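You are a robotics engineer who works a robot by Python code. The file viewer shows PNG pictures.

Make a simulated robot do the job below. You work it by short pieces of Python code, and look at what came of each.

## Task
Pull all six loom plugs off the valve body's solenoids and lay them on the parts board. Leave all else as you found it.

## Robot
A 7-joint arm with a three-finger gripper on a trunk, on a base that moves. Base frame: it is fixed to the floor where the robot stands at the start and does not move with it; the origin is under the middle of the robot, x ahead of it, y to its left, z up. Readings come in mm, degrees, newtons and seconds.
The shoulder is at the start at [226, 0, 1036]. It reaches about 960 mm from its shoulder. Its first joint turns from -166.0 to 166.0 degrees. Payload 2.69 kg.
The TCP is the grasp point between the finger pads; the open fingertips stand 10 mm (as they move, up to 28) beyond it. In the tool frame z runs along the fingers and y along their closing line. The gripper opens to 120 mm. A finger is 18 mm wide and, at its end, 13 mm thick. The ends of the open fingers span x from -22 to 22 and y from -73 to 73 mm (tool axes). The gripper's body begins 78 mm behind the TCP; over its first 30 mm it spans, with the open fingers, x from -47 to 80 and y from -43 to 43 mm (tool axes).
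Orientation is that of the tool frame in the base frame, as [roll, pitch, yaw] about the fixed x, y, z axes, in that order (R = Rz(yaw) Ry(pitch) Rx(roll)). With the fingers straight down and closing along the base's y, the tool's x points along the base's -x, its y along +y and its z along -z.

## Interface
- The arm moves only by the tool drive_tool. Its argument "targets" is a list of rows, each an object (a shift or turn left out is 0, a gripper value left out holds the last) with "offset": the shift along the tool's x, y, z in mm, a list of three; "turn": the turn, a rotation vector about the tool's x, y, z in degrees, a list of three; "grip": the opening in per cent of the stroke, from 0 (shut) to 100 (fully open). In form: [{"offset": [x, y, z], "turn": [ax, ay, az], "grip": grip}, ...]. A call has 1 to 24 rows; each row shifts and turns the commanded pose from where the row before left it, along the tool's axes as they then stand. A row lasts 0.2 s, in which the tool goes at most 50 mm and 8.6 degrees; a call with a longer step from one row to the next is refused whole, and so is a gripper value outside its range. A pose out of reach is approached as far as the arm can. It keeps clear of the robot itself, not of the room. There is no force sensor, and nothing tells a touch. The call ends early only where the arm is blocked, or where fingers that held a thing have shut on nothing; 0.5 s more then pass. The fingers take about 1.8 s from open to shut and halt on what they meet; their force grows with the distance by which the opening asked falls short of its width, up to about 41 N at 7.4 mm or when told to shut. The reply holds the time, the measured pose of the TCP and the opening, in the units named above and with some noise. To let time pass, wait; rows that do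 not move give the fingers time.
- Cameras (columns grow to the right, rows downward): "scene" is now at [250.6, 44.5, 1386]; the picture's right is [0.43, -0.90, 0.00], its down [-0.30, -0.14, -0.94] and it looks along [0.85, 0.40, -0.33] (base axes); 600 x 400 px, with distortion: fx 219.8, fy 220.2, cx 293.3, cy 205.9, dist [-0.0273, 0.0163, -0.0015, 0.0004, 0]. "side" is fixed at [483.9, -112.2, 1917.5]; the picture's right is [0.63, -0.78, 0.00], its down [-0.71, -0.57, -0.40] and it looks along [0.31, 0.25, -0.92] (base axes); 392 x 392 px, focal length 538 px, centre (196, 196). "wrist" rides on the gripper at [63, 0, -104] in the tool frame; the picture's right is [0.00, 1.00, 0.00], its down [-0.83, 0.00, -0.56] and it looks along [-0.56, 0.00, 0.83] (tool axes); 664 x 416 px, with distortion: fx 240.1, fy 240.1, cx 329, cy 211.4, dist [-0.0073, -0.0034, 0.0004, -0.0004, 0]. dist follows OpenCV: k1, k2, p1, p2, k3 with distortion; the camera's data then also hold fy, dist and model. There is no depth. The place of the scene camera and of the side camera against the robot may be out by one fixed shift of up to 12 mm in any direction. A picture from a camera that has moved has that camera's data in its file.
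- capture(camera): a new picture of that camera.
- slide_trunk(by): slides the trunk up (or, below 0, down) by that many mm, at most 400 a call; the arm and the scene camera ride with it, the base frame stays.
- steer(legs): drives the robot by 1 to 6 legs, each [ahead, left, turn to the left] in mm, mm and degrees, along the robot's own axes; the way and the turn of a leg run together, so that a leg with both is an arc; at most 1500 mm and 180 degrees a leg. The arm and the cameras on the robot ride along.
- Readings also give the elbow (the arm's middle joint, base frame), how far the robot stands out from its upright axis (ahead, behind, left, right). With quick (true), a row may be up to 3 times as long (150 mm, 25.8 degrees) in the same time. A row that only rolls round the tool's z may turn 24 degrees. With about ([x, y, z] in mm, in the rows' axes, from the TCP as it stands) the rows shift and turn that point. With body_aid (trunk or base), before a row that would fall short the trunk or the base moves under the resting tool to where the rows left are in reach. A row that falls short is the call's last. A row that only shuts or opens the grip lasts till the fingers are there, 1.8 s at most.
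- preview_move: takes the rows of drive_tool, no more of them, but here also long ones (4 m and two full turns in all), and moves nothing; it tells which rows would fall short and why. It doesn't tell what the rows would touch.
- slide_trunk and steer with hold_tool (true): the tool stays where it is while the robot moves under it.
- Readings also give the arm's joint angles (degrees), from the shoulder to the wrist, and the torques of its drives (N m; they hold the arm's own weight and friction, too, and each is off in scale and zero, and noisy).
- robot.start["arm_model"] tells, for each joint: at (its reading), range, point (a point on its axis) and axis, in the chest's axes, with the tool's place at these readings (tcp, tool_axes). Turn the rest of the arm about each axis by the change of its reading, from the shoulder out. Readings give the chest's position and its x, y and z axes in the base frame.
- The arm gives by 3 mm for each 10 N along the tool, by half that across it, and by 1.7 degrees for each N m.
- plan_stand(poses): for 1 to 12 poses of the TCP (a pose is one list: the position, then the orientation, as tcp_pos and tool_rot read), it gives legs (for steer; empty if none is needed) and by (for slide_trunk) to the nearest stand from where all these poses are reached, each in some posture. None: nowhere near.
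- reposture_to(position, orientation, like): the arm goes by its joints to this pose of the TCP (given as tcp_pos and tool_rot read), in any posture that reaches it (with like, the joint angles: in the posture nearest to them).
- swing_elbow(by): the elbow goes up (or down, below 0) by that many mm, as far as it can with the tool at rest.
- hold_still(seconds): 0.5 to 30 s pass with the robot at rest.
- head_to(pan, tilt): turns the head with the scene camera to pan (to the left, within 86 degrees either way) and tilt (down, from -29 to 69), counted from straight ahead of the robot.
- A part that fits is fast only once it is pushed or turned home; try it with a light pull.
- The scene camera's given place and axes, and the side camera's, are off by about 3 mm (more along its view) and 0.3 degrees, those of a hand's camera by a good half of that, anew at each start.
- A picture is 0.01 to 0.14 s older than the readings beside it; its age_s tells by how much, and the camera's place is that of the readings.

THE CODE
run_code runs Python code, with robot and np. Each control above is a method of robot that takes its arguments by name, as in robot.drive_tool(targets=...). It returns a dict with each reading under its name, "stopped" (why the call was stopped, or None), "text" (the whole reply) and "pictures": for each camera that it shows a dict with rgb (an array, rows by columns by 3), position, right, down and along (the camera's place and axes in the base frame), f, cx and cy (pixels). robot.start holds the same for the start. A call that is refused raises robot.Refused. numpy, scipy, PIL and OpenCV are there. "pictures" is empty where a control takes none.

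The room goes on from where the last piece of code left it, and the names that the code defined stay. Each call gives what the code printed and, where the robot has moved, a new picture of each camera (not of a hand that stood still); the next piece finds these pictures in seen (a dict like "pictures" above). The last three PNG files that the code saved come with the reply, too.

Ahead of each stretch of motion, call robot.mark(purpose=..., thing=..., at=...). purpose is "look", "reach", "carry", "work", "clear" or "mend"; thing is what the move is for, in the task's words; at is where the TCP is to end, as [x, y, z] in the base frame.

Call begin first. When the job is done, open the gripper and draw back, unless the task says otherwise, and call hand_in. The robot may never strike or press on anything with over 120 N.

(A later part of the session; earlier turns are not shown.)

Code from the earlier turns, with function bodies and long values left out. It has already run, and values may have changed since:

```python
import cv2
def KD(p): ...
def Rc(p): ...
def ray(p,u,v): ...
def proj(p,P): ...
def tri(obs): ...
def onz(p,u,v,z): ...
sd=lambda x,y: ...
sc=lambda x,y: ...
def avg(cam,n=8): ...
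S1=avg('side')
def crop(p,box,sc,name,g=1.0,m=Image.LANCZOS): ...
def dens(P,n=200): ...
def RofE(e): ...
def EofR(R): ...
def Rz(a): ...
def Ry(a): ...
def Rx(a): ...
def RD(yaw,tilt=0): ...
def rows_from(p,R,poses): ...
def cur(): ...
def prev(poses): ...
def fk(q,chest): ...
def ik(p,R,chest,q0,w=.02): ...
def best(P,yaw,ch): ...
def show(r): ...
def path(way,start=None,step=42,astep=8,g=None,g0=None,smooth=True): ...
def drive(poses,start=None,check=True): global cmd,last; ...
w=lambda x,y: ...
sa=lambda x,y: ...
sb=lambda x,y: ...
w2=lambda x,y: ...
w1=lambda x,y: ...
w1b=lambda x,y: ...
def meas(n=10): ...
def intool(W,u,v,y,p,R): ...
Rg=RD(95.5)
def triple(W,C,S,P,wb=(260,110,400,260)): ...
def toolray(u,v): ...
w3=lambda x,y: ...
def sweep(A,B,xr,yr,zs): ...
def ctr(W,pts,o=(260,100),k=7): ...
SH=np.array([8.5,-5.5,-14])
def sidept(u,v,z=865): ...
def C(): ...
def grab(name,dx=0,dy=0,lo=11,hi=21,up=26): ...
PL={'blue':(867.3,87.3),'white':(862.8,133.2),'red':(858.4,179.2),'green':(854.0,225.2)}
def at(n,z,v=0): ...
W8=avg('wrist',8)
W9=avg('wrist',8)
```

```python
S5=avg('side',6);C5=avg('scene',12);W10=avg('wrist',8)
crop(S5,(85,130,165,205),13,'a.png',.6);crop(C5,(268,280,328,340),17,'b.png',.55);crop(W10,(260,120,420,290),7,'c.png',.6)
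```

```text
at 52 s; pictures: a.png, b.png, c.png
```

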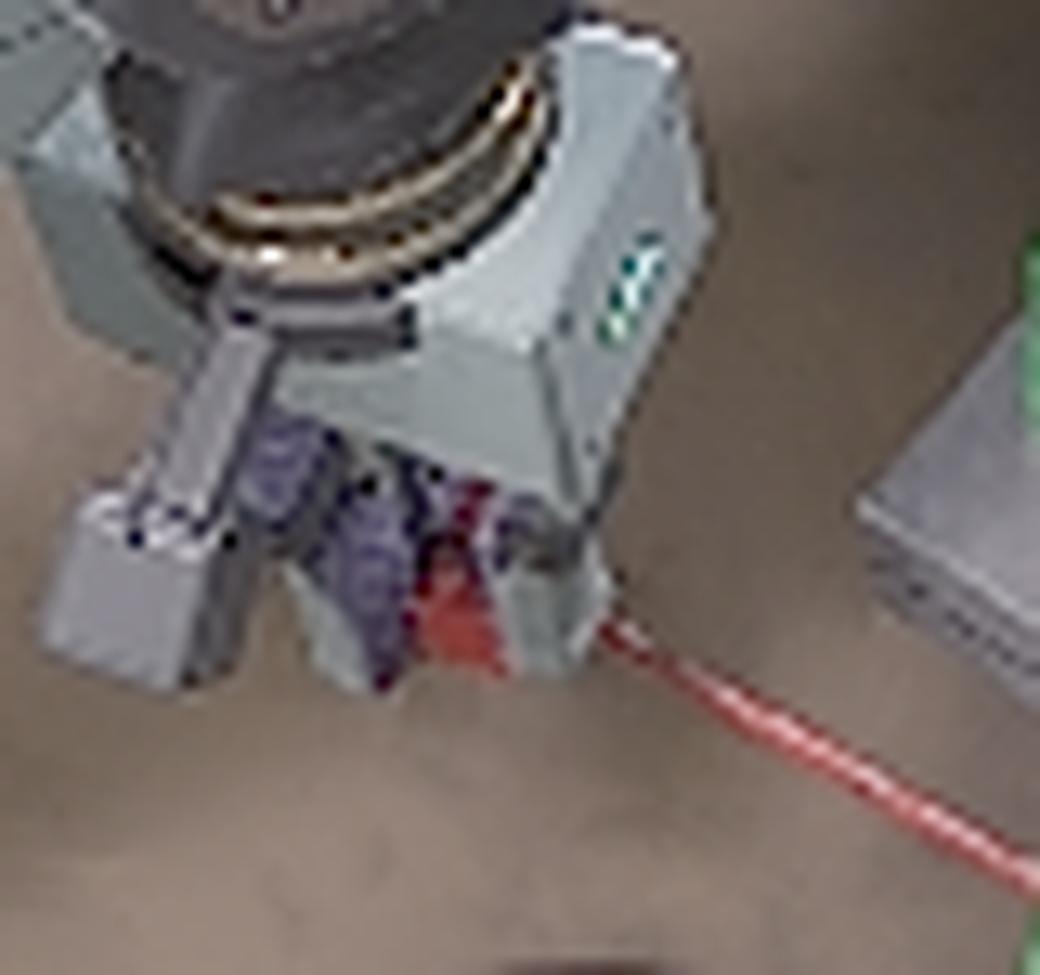

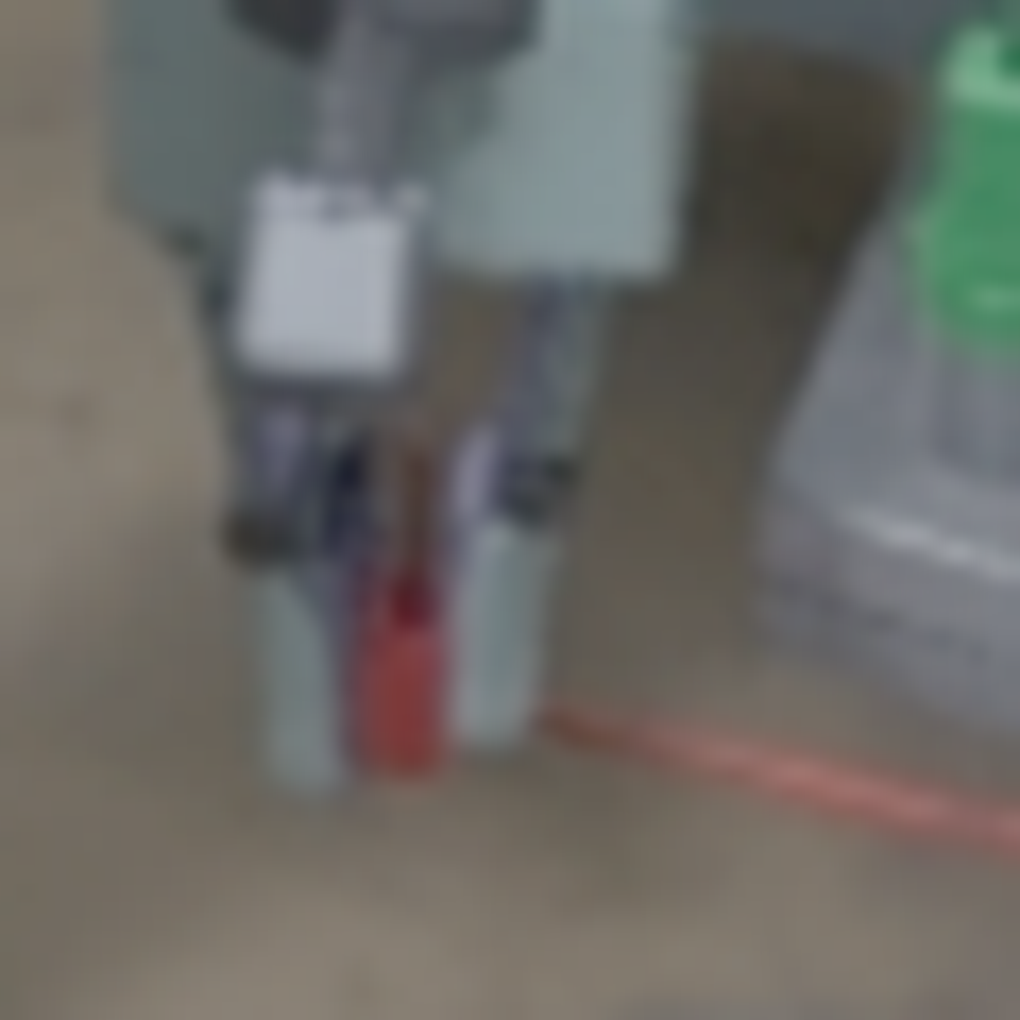

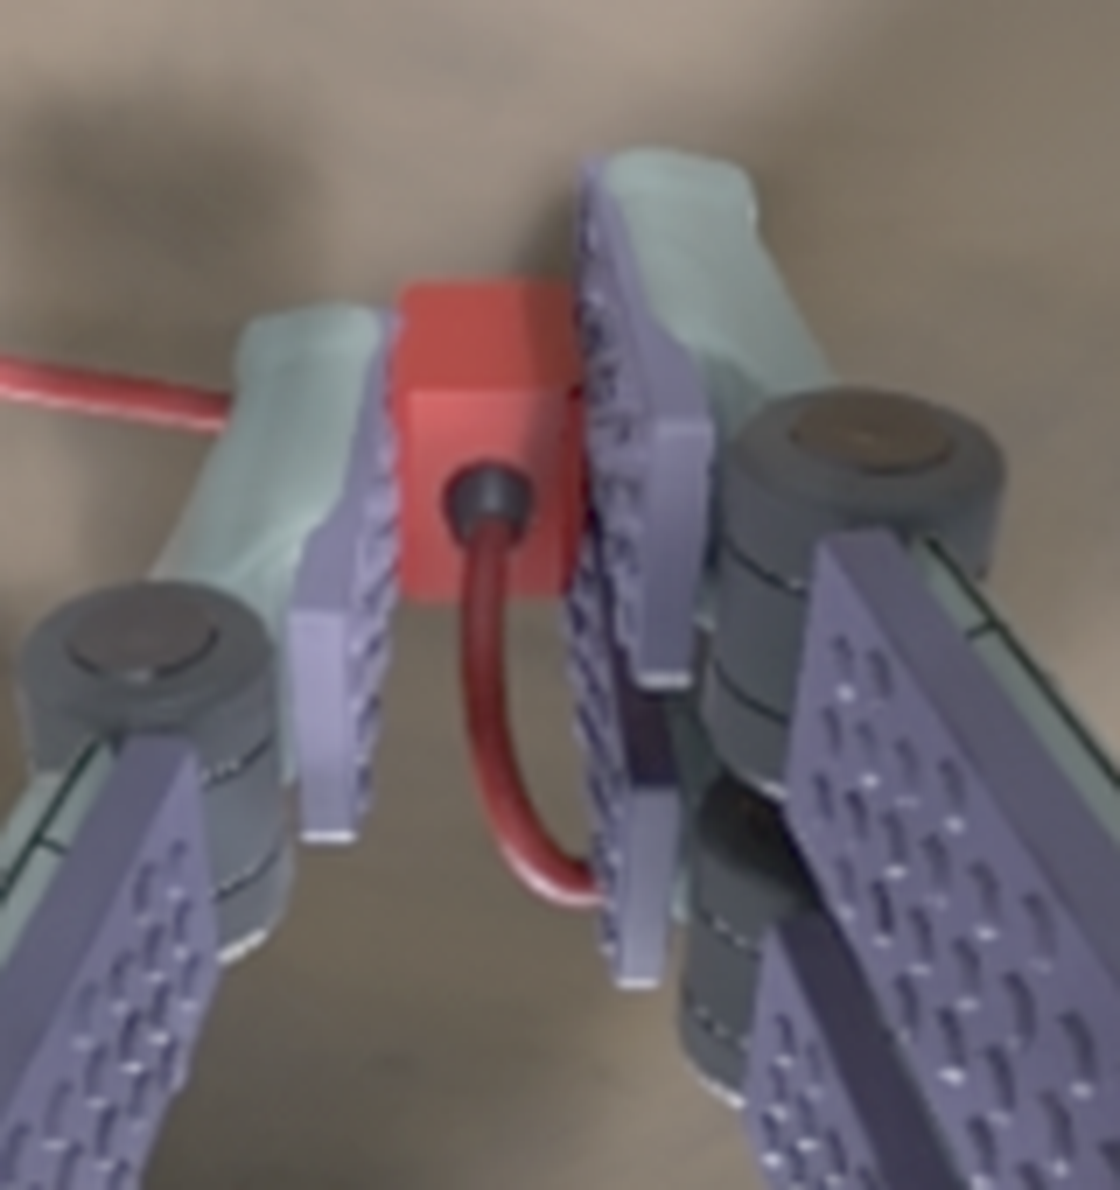

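```python
robot.mark(purpose='mend',thing='red loom plug',at=[780,296,903])
r=drive([(np.array([779,316,908.]),RD(18),None),(np.array([779.5,305,909.]),RD(18),None),(np.array([780,297,907.]),RD(18),None),(np.array([780,296,902.]),RD(18),None)],start=C())
crop(avg('wrist',4),(160,90,460,320),3.5,'c.png',.7)
robot.mark(purpose='clear',thing='red loom plug',at=[780,296,902])
r=drive([(*C(),28)],start=C())
triple(avg('wrist',2),avg('scene',4),avg('side',2),(775,300,900),(240,120,420,290))
```

```text
{'stopped': None, 'time': 53.3, 'tcp_pos': [780.5, 296.1, 905.5], 'tool_rot': [179.7, 0.0, -162.1], 'grip_width': 15.6, 'joint angles': [-78.1, 98.5, 81.7, 102.1, 80.2, 96.4, 137.0], 'joint torques': [1.13, 16.86, -11.32, -3.39, 0.21, 0.14, 0.03], 'elbow': [442.8, 415.0, 1092.5]}
{'stopped': None, 'time': 54.0, 'tcp_pos': [780.5, 296.1, 905.4], 'tool_rot': [179.7, 0.0, -162.1], 'grip_width': 33.2, 'joint angles': [-78.2, 98.5, 81.7, 102.1, 80.2, 96.4, 137.0], 'joint torques': [1.58, 17.83, -11.38, -3.62, 0.27, 0.28, 0.05], 'elbow': [442.8, 415.0, 1092.5]}
at 54 s; pictures: scene, wrist, side, c.png, a.png, b.png
```

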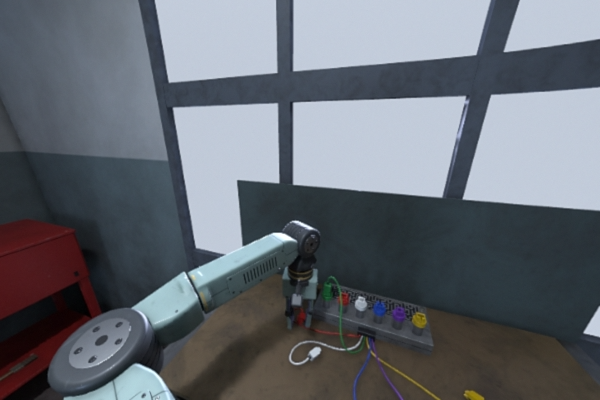

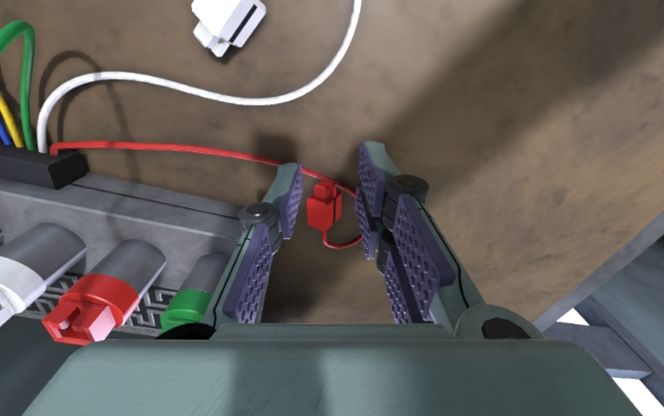

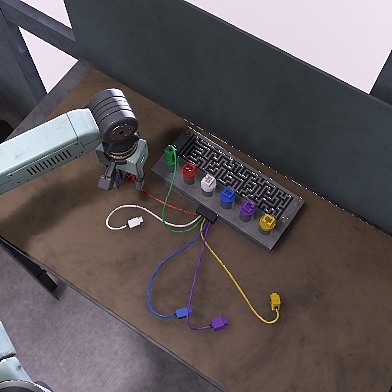

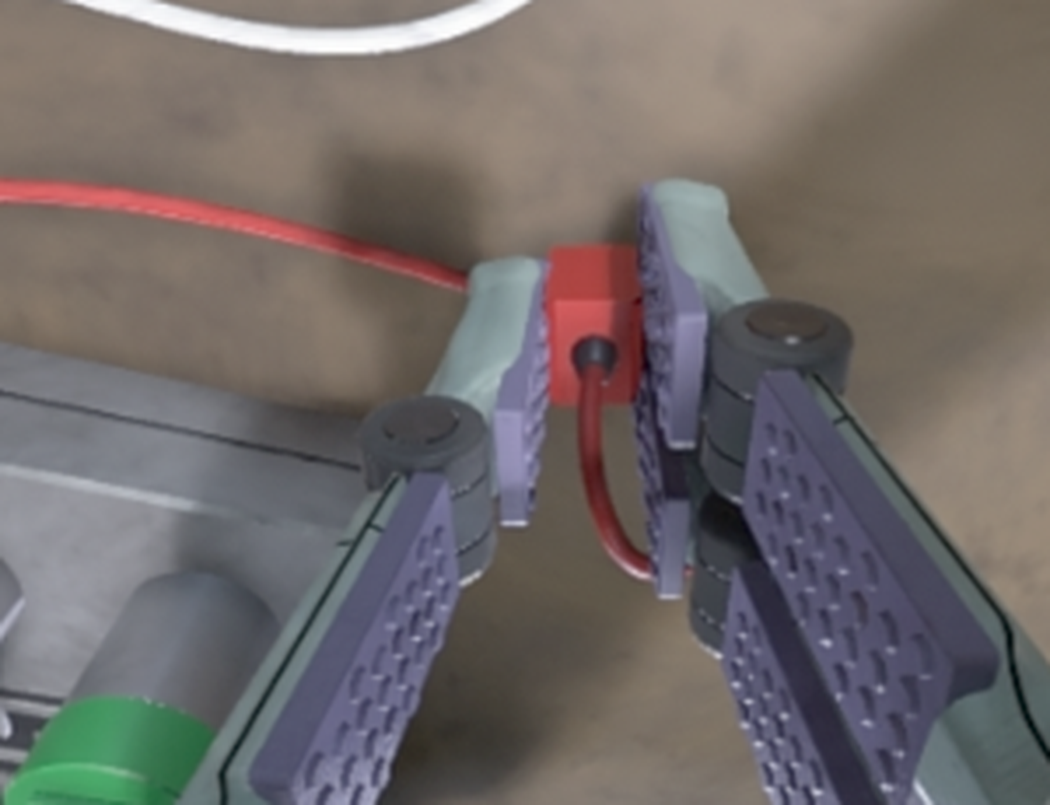

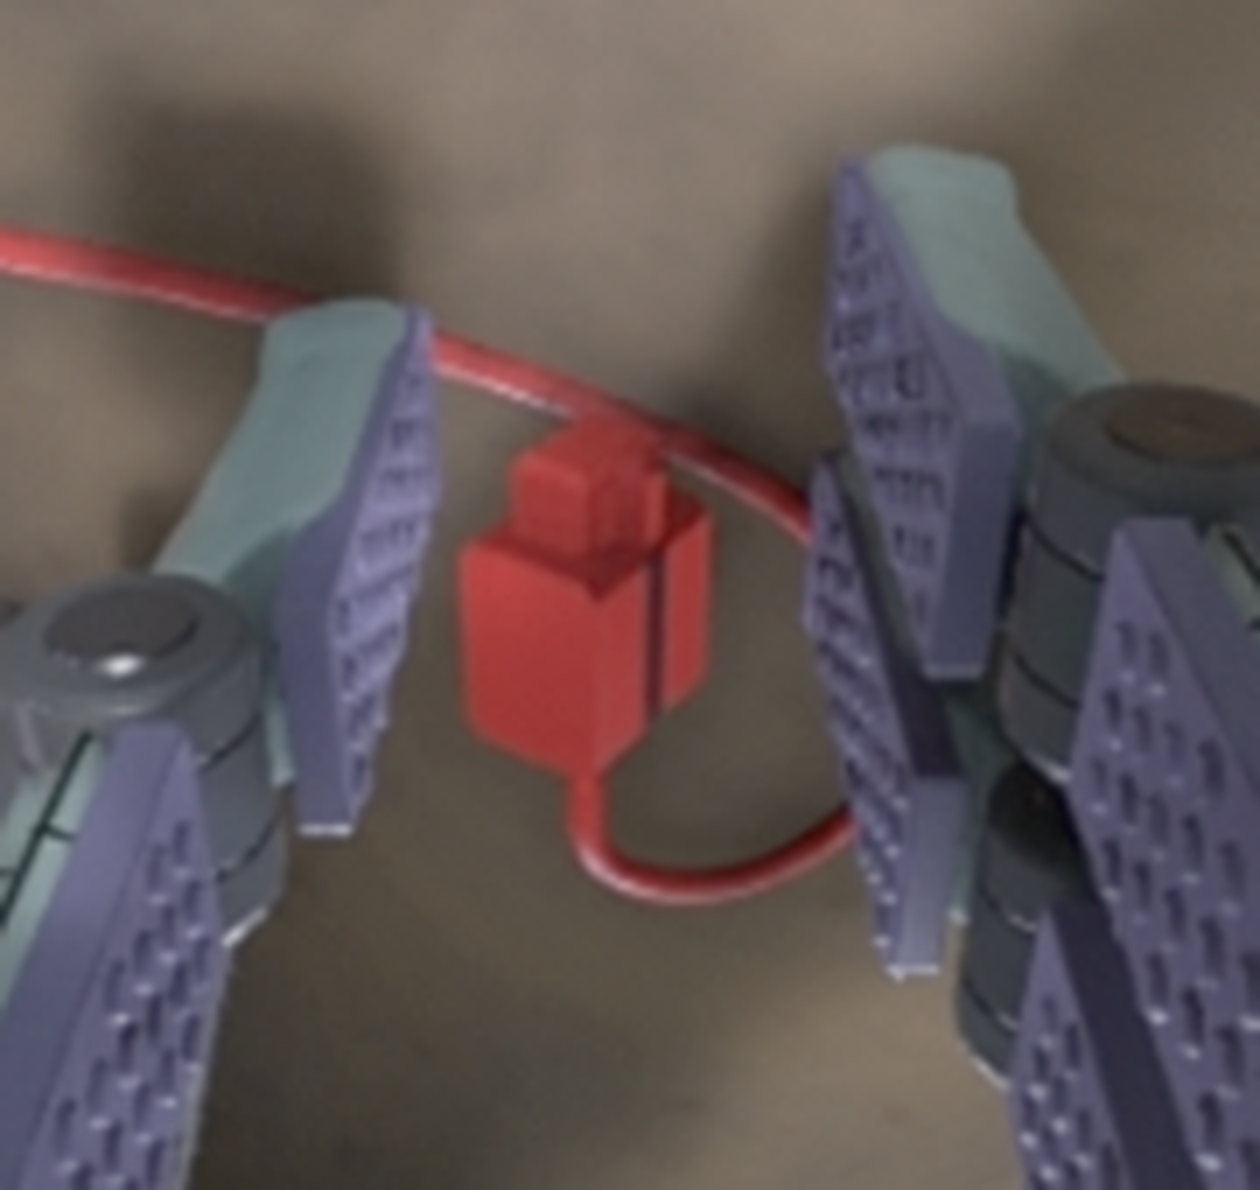

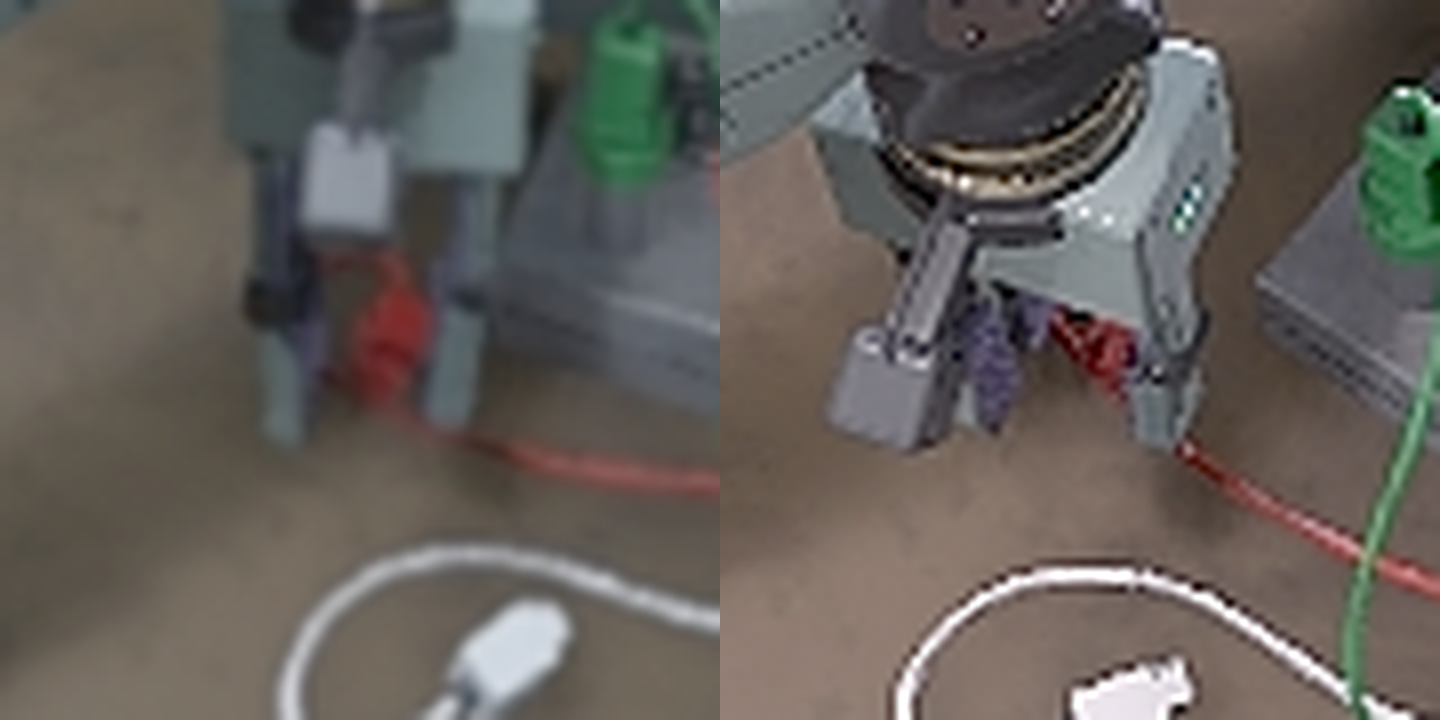

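```python
robot.mark(purpose='clear',thing='red loom plug',at=[778,295,965])
r=drive(path([((778,295,965),RD(20))],start=C(),step=22),start=C())
S6=avg('side',6)
def vbpose(S):
    X,Y=np.meshgrid(np.arange(890,945,1.5),np.arange(0,190,1.5));P=np.c_[X.ravel(),Y.ravel(),np.full(X.size,914.)]
    def smp(p,P,sg):
        uv=proj(p,P).astype(np.float32).reshape(*X.shape,2)
        from scipy.ndimage import map_coordinates
        g=cv2.GaussianBlur(np.minimum(p['rgb'].astype(np.float32).mean(2),130),(0,0),sg)
        return map_coordinates(g,[uv[...,1].ravel(),uv[...,0].ravel()],order=1)
    a=smp(S1,P,.7);c=np.array([890,120,0.])
    def f(x): return -np.corrcoef(a,smp(S,(P-c)@Rz(x[2]).T+c+[x[0],x[1],0],.7))[0,1]
    b=min(((f(x),x) for x in[(dx,dy,t) for dx in range(-8,5,2) for dy in range(8,20,2) for t in(-1,0,1,2,3)]))
    from scipy.optimize import minimize
    o=minimize(f,b[1],method='Nelder-Mead',options={'initial_simplex':np.array(b[1])+np.r_[np.zeros((1,3)),np.eye(3)*.7]});return o.x,o.fun
x,fv=vbpose(S6);print(x.tolist(),fv)
c=np.array([890,120,0.])+SH*[1,1,0]
G=Rz(x[2])@(np.array([853.8,227.2,0])-c)+c+[x[0],x[1],0];print(G)
crop(S6,(85,115,235,255),7,'a.png',.7);crop(avg('scene',8),(275,265,385,375),10,'b.png',.6)
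```

```text
{'stopped': None, 'time': 55.1, 'tcp_pos': [779.2, 295.5, 966.9], 'tool_rot': [179.7, 0.2, -160.2], 'grip_width': 33.2, 'joint angles': [-77.6, 103.2, 76.5, 98.9, 75.0, 100.9, 136.0], 'joint torques': [2.04, 17.05, -10.98, -4.27, 0.26, 0.27, 0.14], 'elbow': [443.8, 408.2, 1125.7]}
[-1.8193244679999037, 12.39341306759533, -3.000793748962811] -0.708842814572444
[857.9 241.8   0. ]
at 55 s; pictures: scene, wrist, side, a.png, b.png
```

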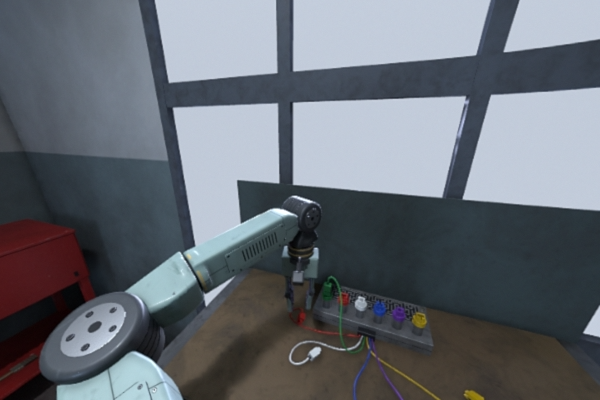

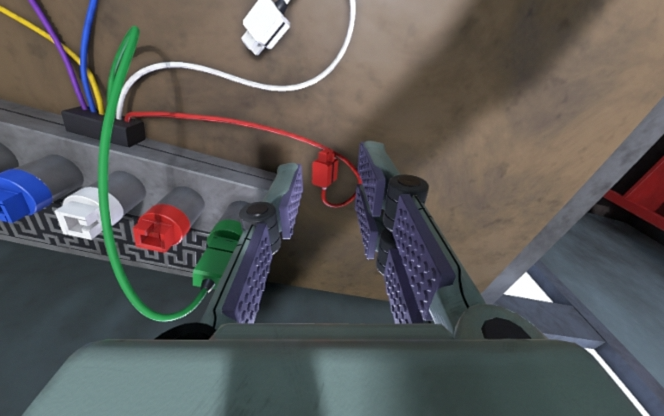

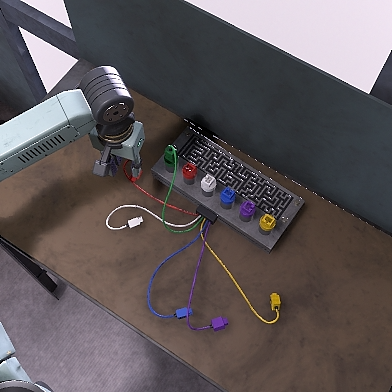

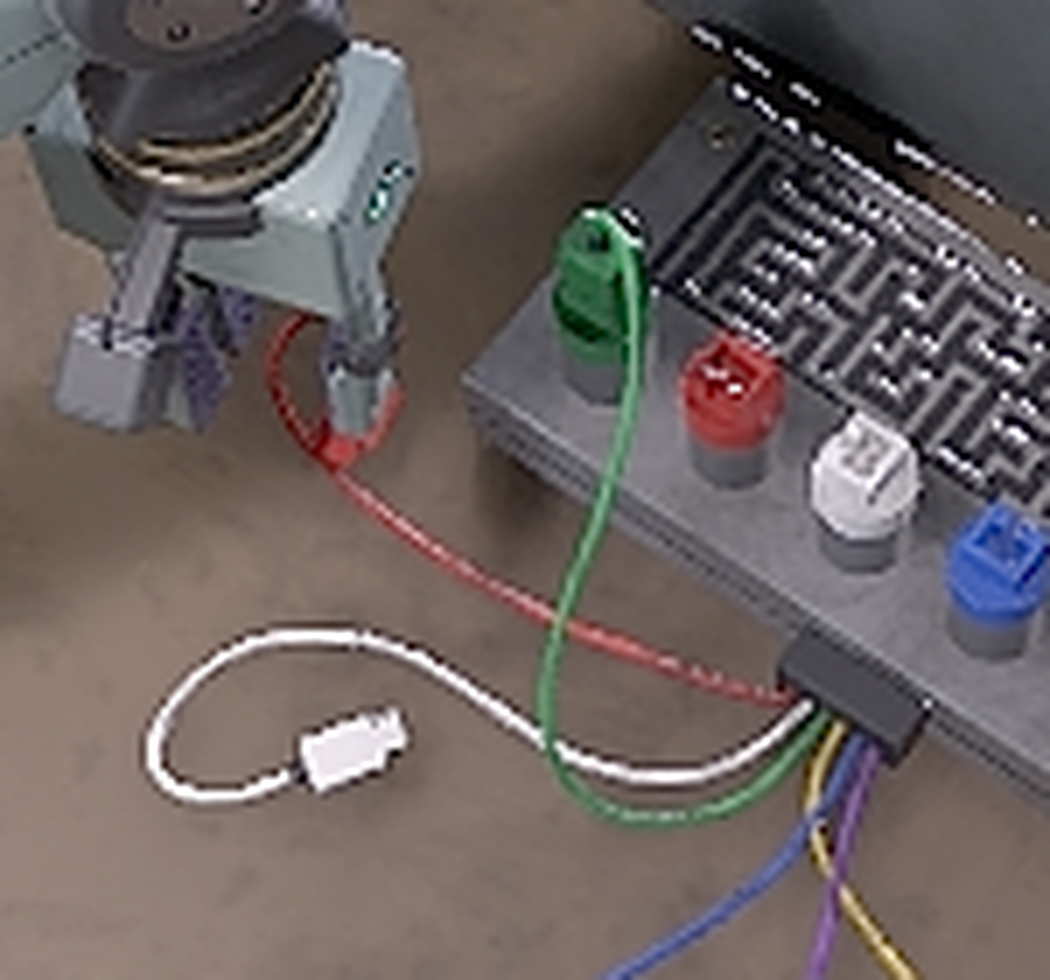

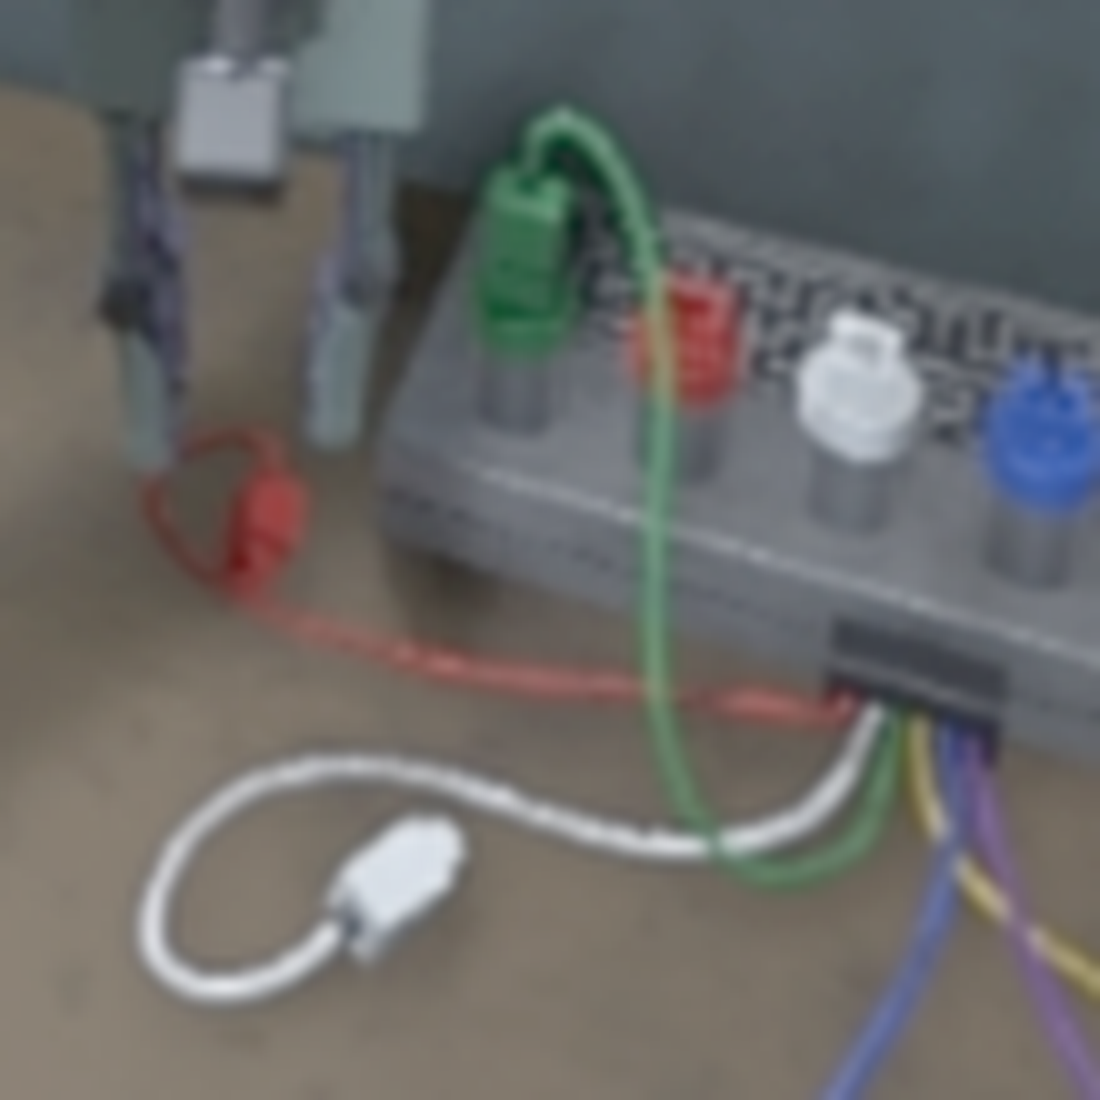

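```python
W11=avg('wrist',6)
s6=lambda x,y:(S6,85+x/7-.5,115+y/7-.5)
wl=dens([(209,287),(200,303),(185,314),(165,319),(145,311),(125,285),(110,245),(104,190),(105,130)],300)
for q in[(605,215),(625,240),(637,290),(635,380),(615,470)]:
    b=min((np.abs(tri([s6(*q),(W11,*u)])[1]).sum(),i) for i,u in enumerate(wl));print(q,round(b[0],1),tri([s6(*q),(W11,*wl[b[1]])])[0])
S6c=dict(S6);S6c['position']=S6['position']+SH
for q in[(597,238),(605,215),(625,240),(637,290),(635,380),(615,470)]:
    o=(S6c,)+s6(*q)[1:]
    b=min((np.abs(tri([o,(W11,*u)])[1]).sum(),i) for i,u in enumerate(wl));print('c',q,round(b[0],1),tri([o,(W11,*wl[b[1]])])[0])
PL['green']=(857.9,241.8);Rb=RD(2.5)
robot.mark(purpose='reach',thing='green loom plug',at=at('green',982).tolist())
r=drive(path([((806,280,1025),RD(13)),((858.5,241.8,1042),Rb)],start=C(),step=28,g=30),start=C())
W8=avg('wrist',8);triple(W8,avg('scene',6),avg('side',3),(840,240,980),(240,70,400,230))
```

```text
(605, 215) 2.7 [854.  247.1 992.8]
(625, 240) 0.0 [ 847.3  234.1 1004.4]
(637, 290) 0.1 [ 838.4  222.5 1002. ]
(635, 380) 0.3 [820.4 208.8 991.9]
(615, 470) 0.0 [800.4 200.  979. ]
c (597, 238) 0.3 [ 846.3  229.9 1003.7]
c (605, 215) 0.0 [866.7 245.9 969.8]
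c (625, 240) 0.1 [852.3 225.2 999.4]
c (637, 290) 0.1 [844.4 214.7 994.4]
c (635, 380) 0.0 [827.  201.5 983.2]
c (615, 470) 0.5 [807.3 192.9 970.2]
{'stopped': None, 'time': 56.8, 'tcp_pos': [858.9, 242.8, 1044.5], 'tool_rot': [-180.0, -0.1, -177.4], 'grip_width': 35.9, 'joint angles': [-59.8, 108.9, 75.0, 78.7, 73.5, 107.8, 153.5], 'joint torques': [1.14, 18.91, -10.97, -4.44, 0.26, 0.29, 0.11], 'elbow': [534.8, 348.4, 1162.2]}
at 57 s; pictures: scene, wrist, side, a.png, b.png
```

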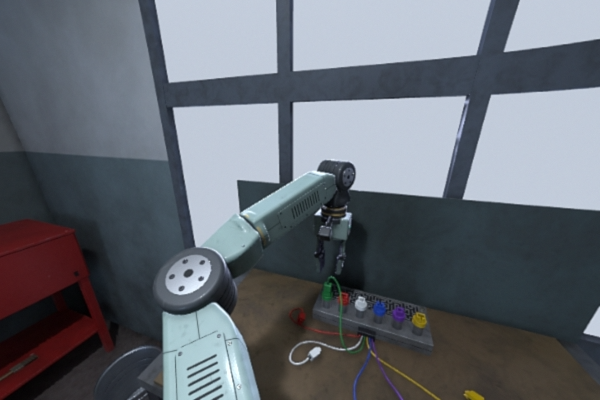

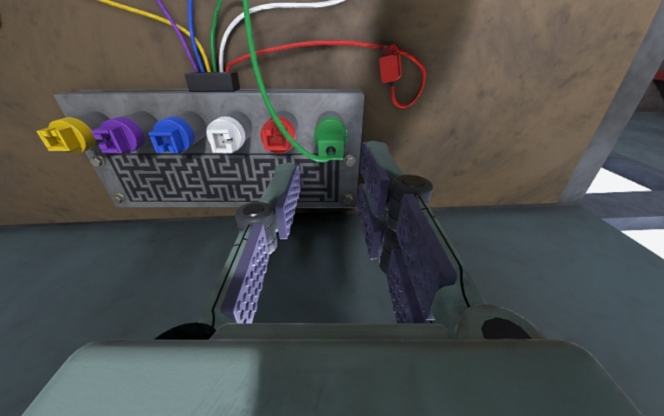

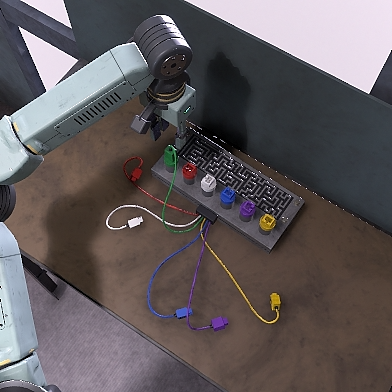

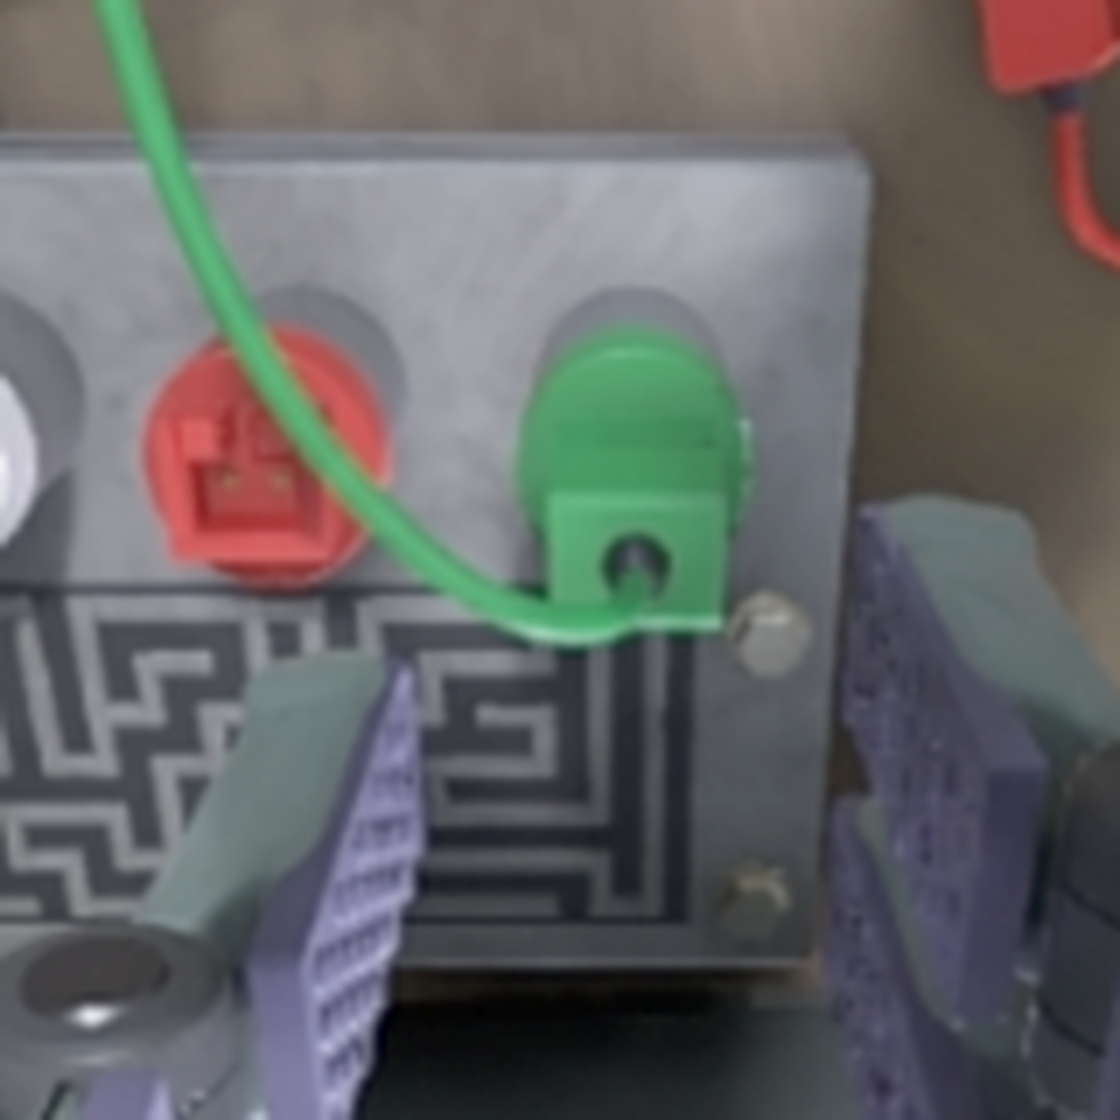

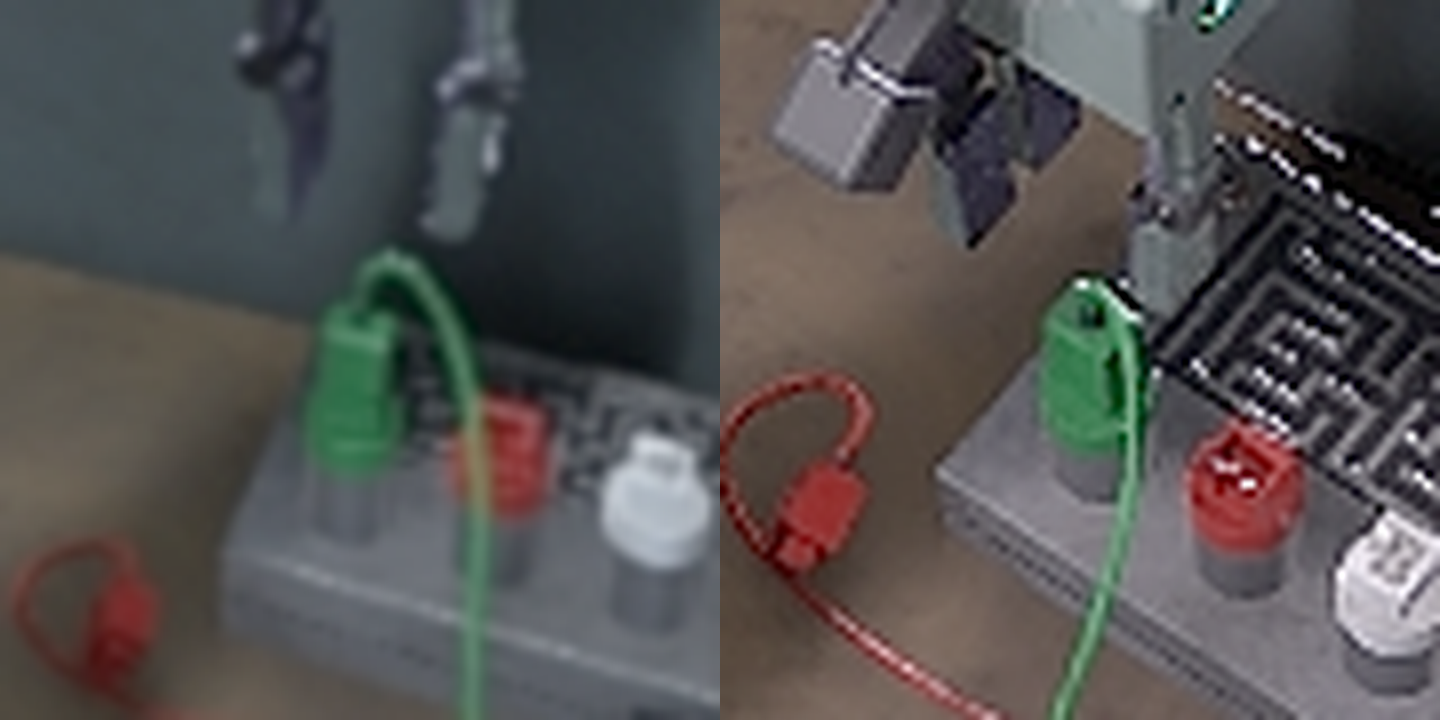

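```python
g=ctr(W8,[(550,495),(726,495),(550,628),(723,628)],o=(240,70));print(g)
print([onz(W8,240+x/7-.5,70+y/7-.5,z) for x,y,z in[(500,610,1001),(435,570,1001),(320,450,996)]])
gp=np.array([g[0]-1.2,g[1]-.3,982])
assert np.linalg.norm(gp[:2]-PL['green'])<4
r=drive(path([(gp+[8,0,48],Rb),(gp+[8,0,28],Rb),(gp,Rb)],start=C(),step=15),start=C())
W9=avg('wrist',8);triple(W9,avg('scene',6),avg('side',3),(840,240,980))
```

```text
[856.7 244.8 973.5]
[array([ 852.1,  231.7, 1001. ]), array([ 848.6,  225.8, 1001. ]), array([839.7, 215.2, 996. ])]
{'stopped': None, 'time': 58.3, 'tcp_pos': [856.2, 245.8, 985.2], 'tool_rot': [179.9, 0.0, -177.4], 'grip_width': 35.9, 'joint angles': [-62.4, 104.1, 77.8, 85.0, 76.7, 103.1, 151.7], 'joint torques': [1.45, 19.21, -11.15, -4.1, 0.29, 0.17, 0.14], 'elbow': [528.9, 366.4, 1131.8]}
at 58 s; pictures: scene, wrist, side, a.png, b.png
```

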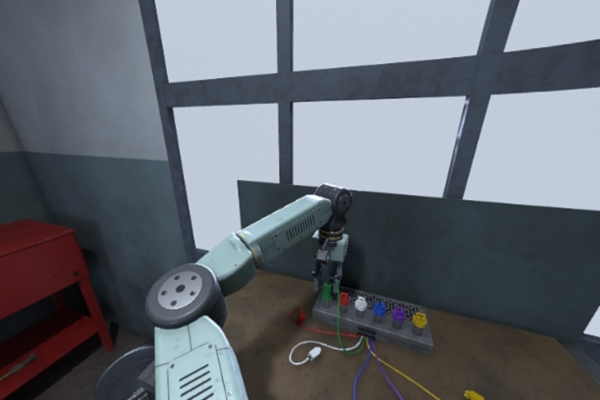

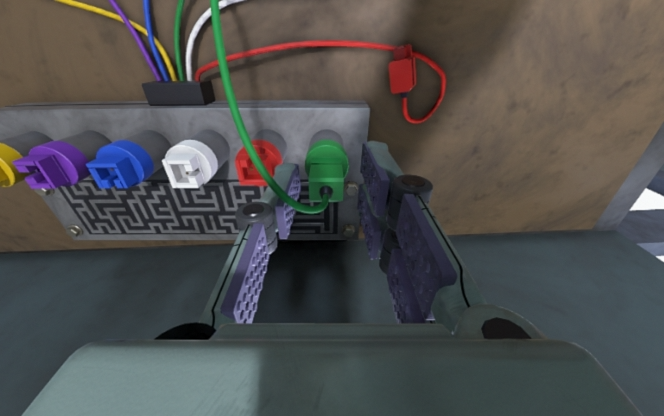

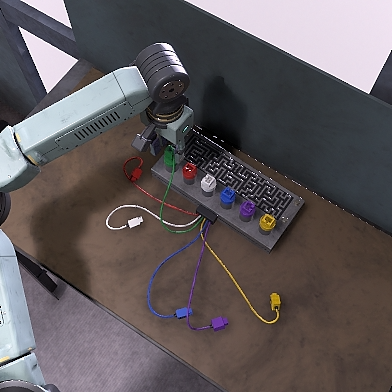

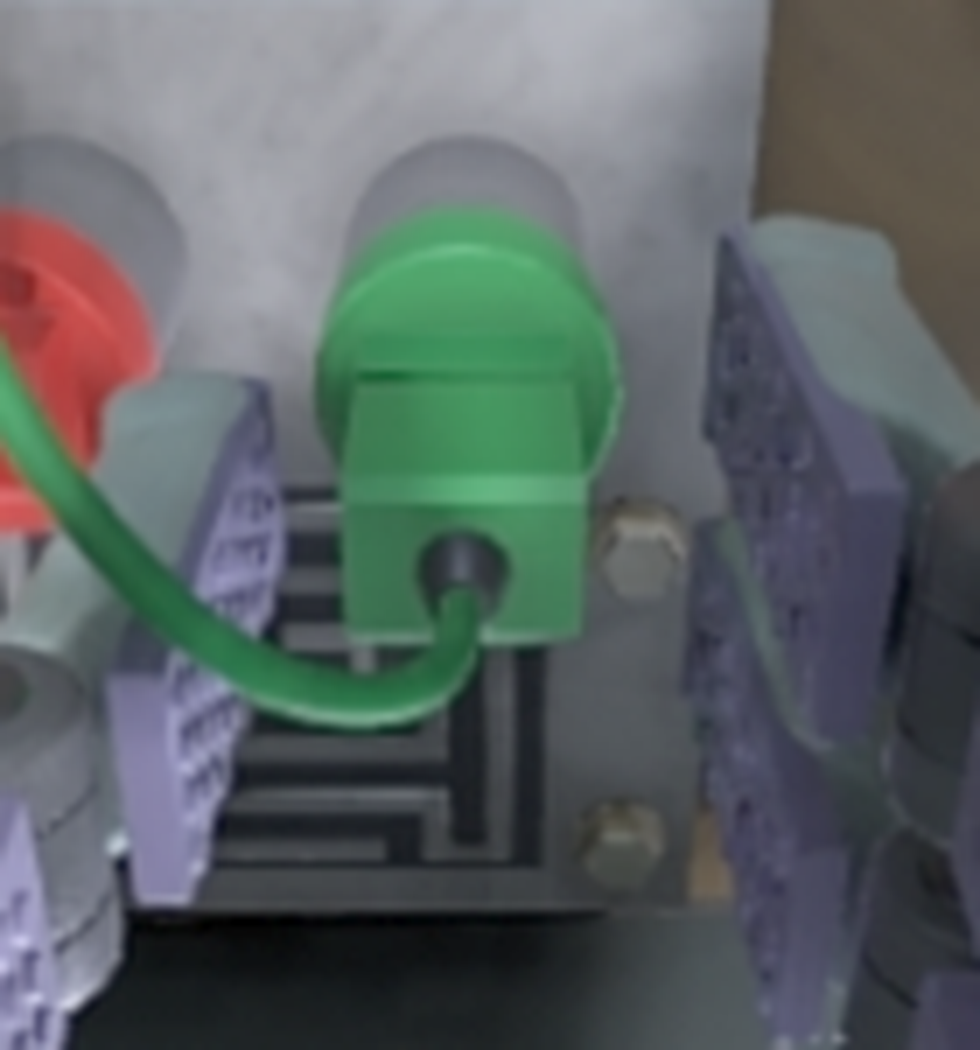

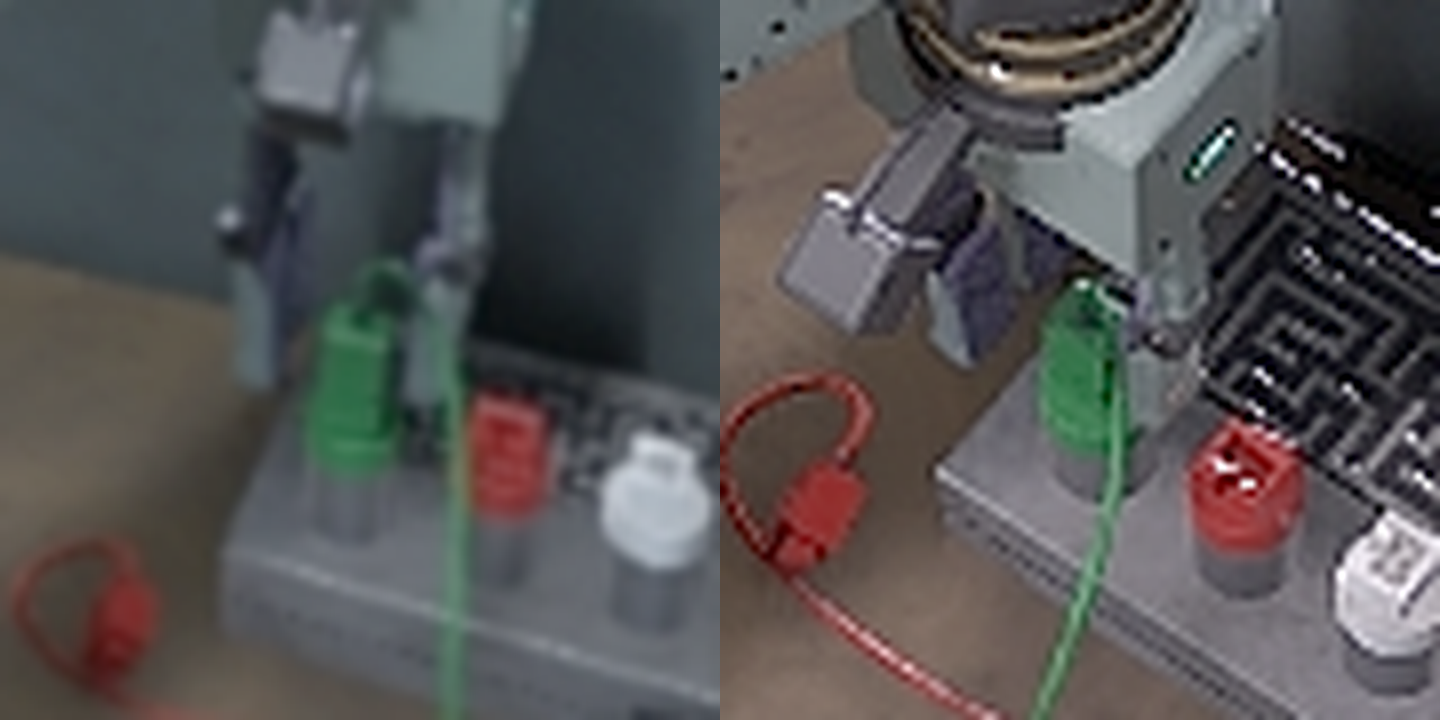

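```python
grab('green',0,-1.8,up=26)
S7=avg('side',4);crop(S7,(85,140,255,340),6,'c.png',.7)
print([sidept(*q) for q in[(135,222),(106,220),(115,228),(147,292),(157,268),(180,252),(203,220)]])
```

```text
{'stopped': None, 'time': 59.0, 'tcp_pos': [856.3, 244.4, 985.9], 'tool_rot': [-180.0, 0.0, -177.4], 'grip_width': 19.2, 'joint angles': [-62.3, 104.1, 77.7, 85.2, 76.6, 103.1, 151.5], 'joint torques': [1.62, 19.11, -10.97, -3.61, 0.36, 0.18, 0.02], 'elbow': [528.9, 366.4, 1131.8]}
{'stopped': None, 'time': 60.3, 'tcp_pos': [856.2, 241.6, 1010.6], 'tool_rot': [179.9, 0.0, -177.4], 'grip_width': 19.2, 'joint angles': [-61.4, 106.1, 76.3, 82.9, 75.2, 105.1, 152.1], 'joint torques': [1.44, 19.31, -10.93, -3.68, 0.3, 0.14, 0.07], 'elbow': [530.9, 360.3, 1143.3]}
[array([723.7, 229.1, 865. ]), array([689.6, 278.7, 865. ]), array([688.1, 252.4, 865. ]), array([628.4, 114.1, 865. ]), array([677.5, 130.2, 865. ]), array([731.8, 115.6, 865. ]), array([814.9, 122.4, 865. ])]
at 60 s; pictures: scene, wrist, side, a.png, b.png, c.png
```

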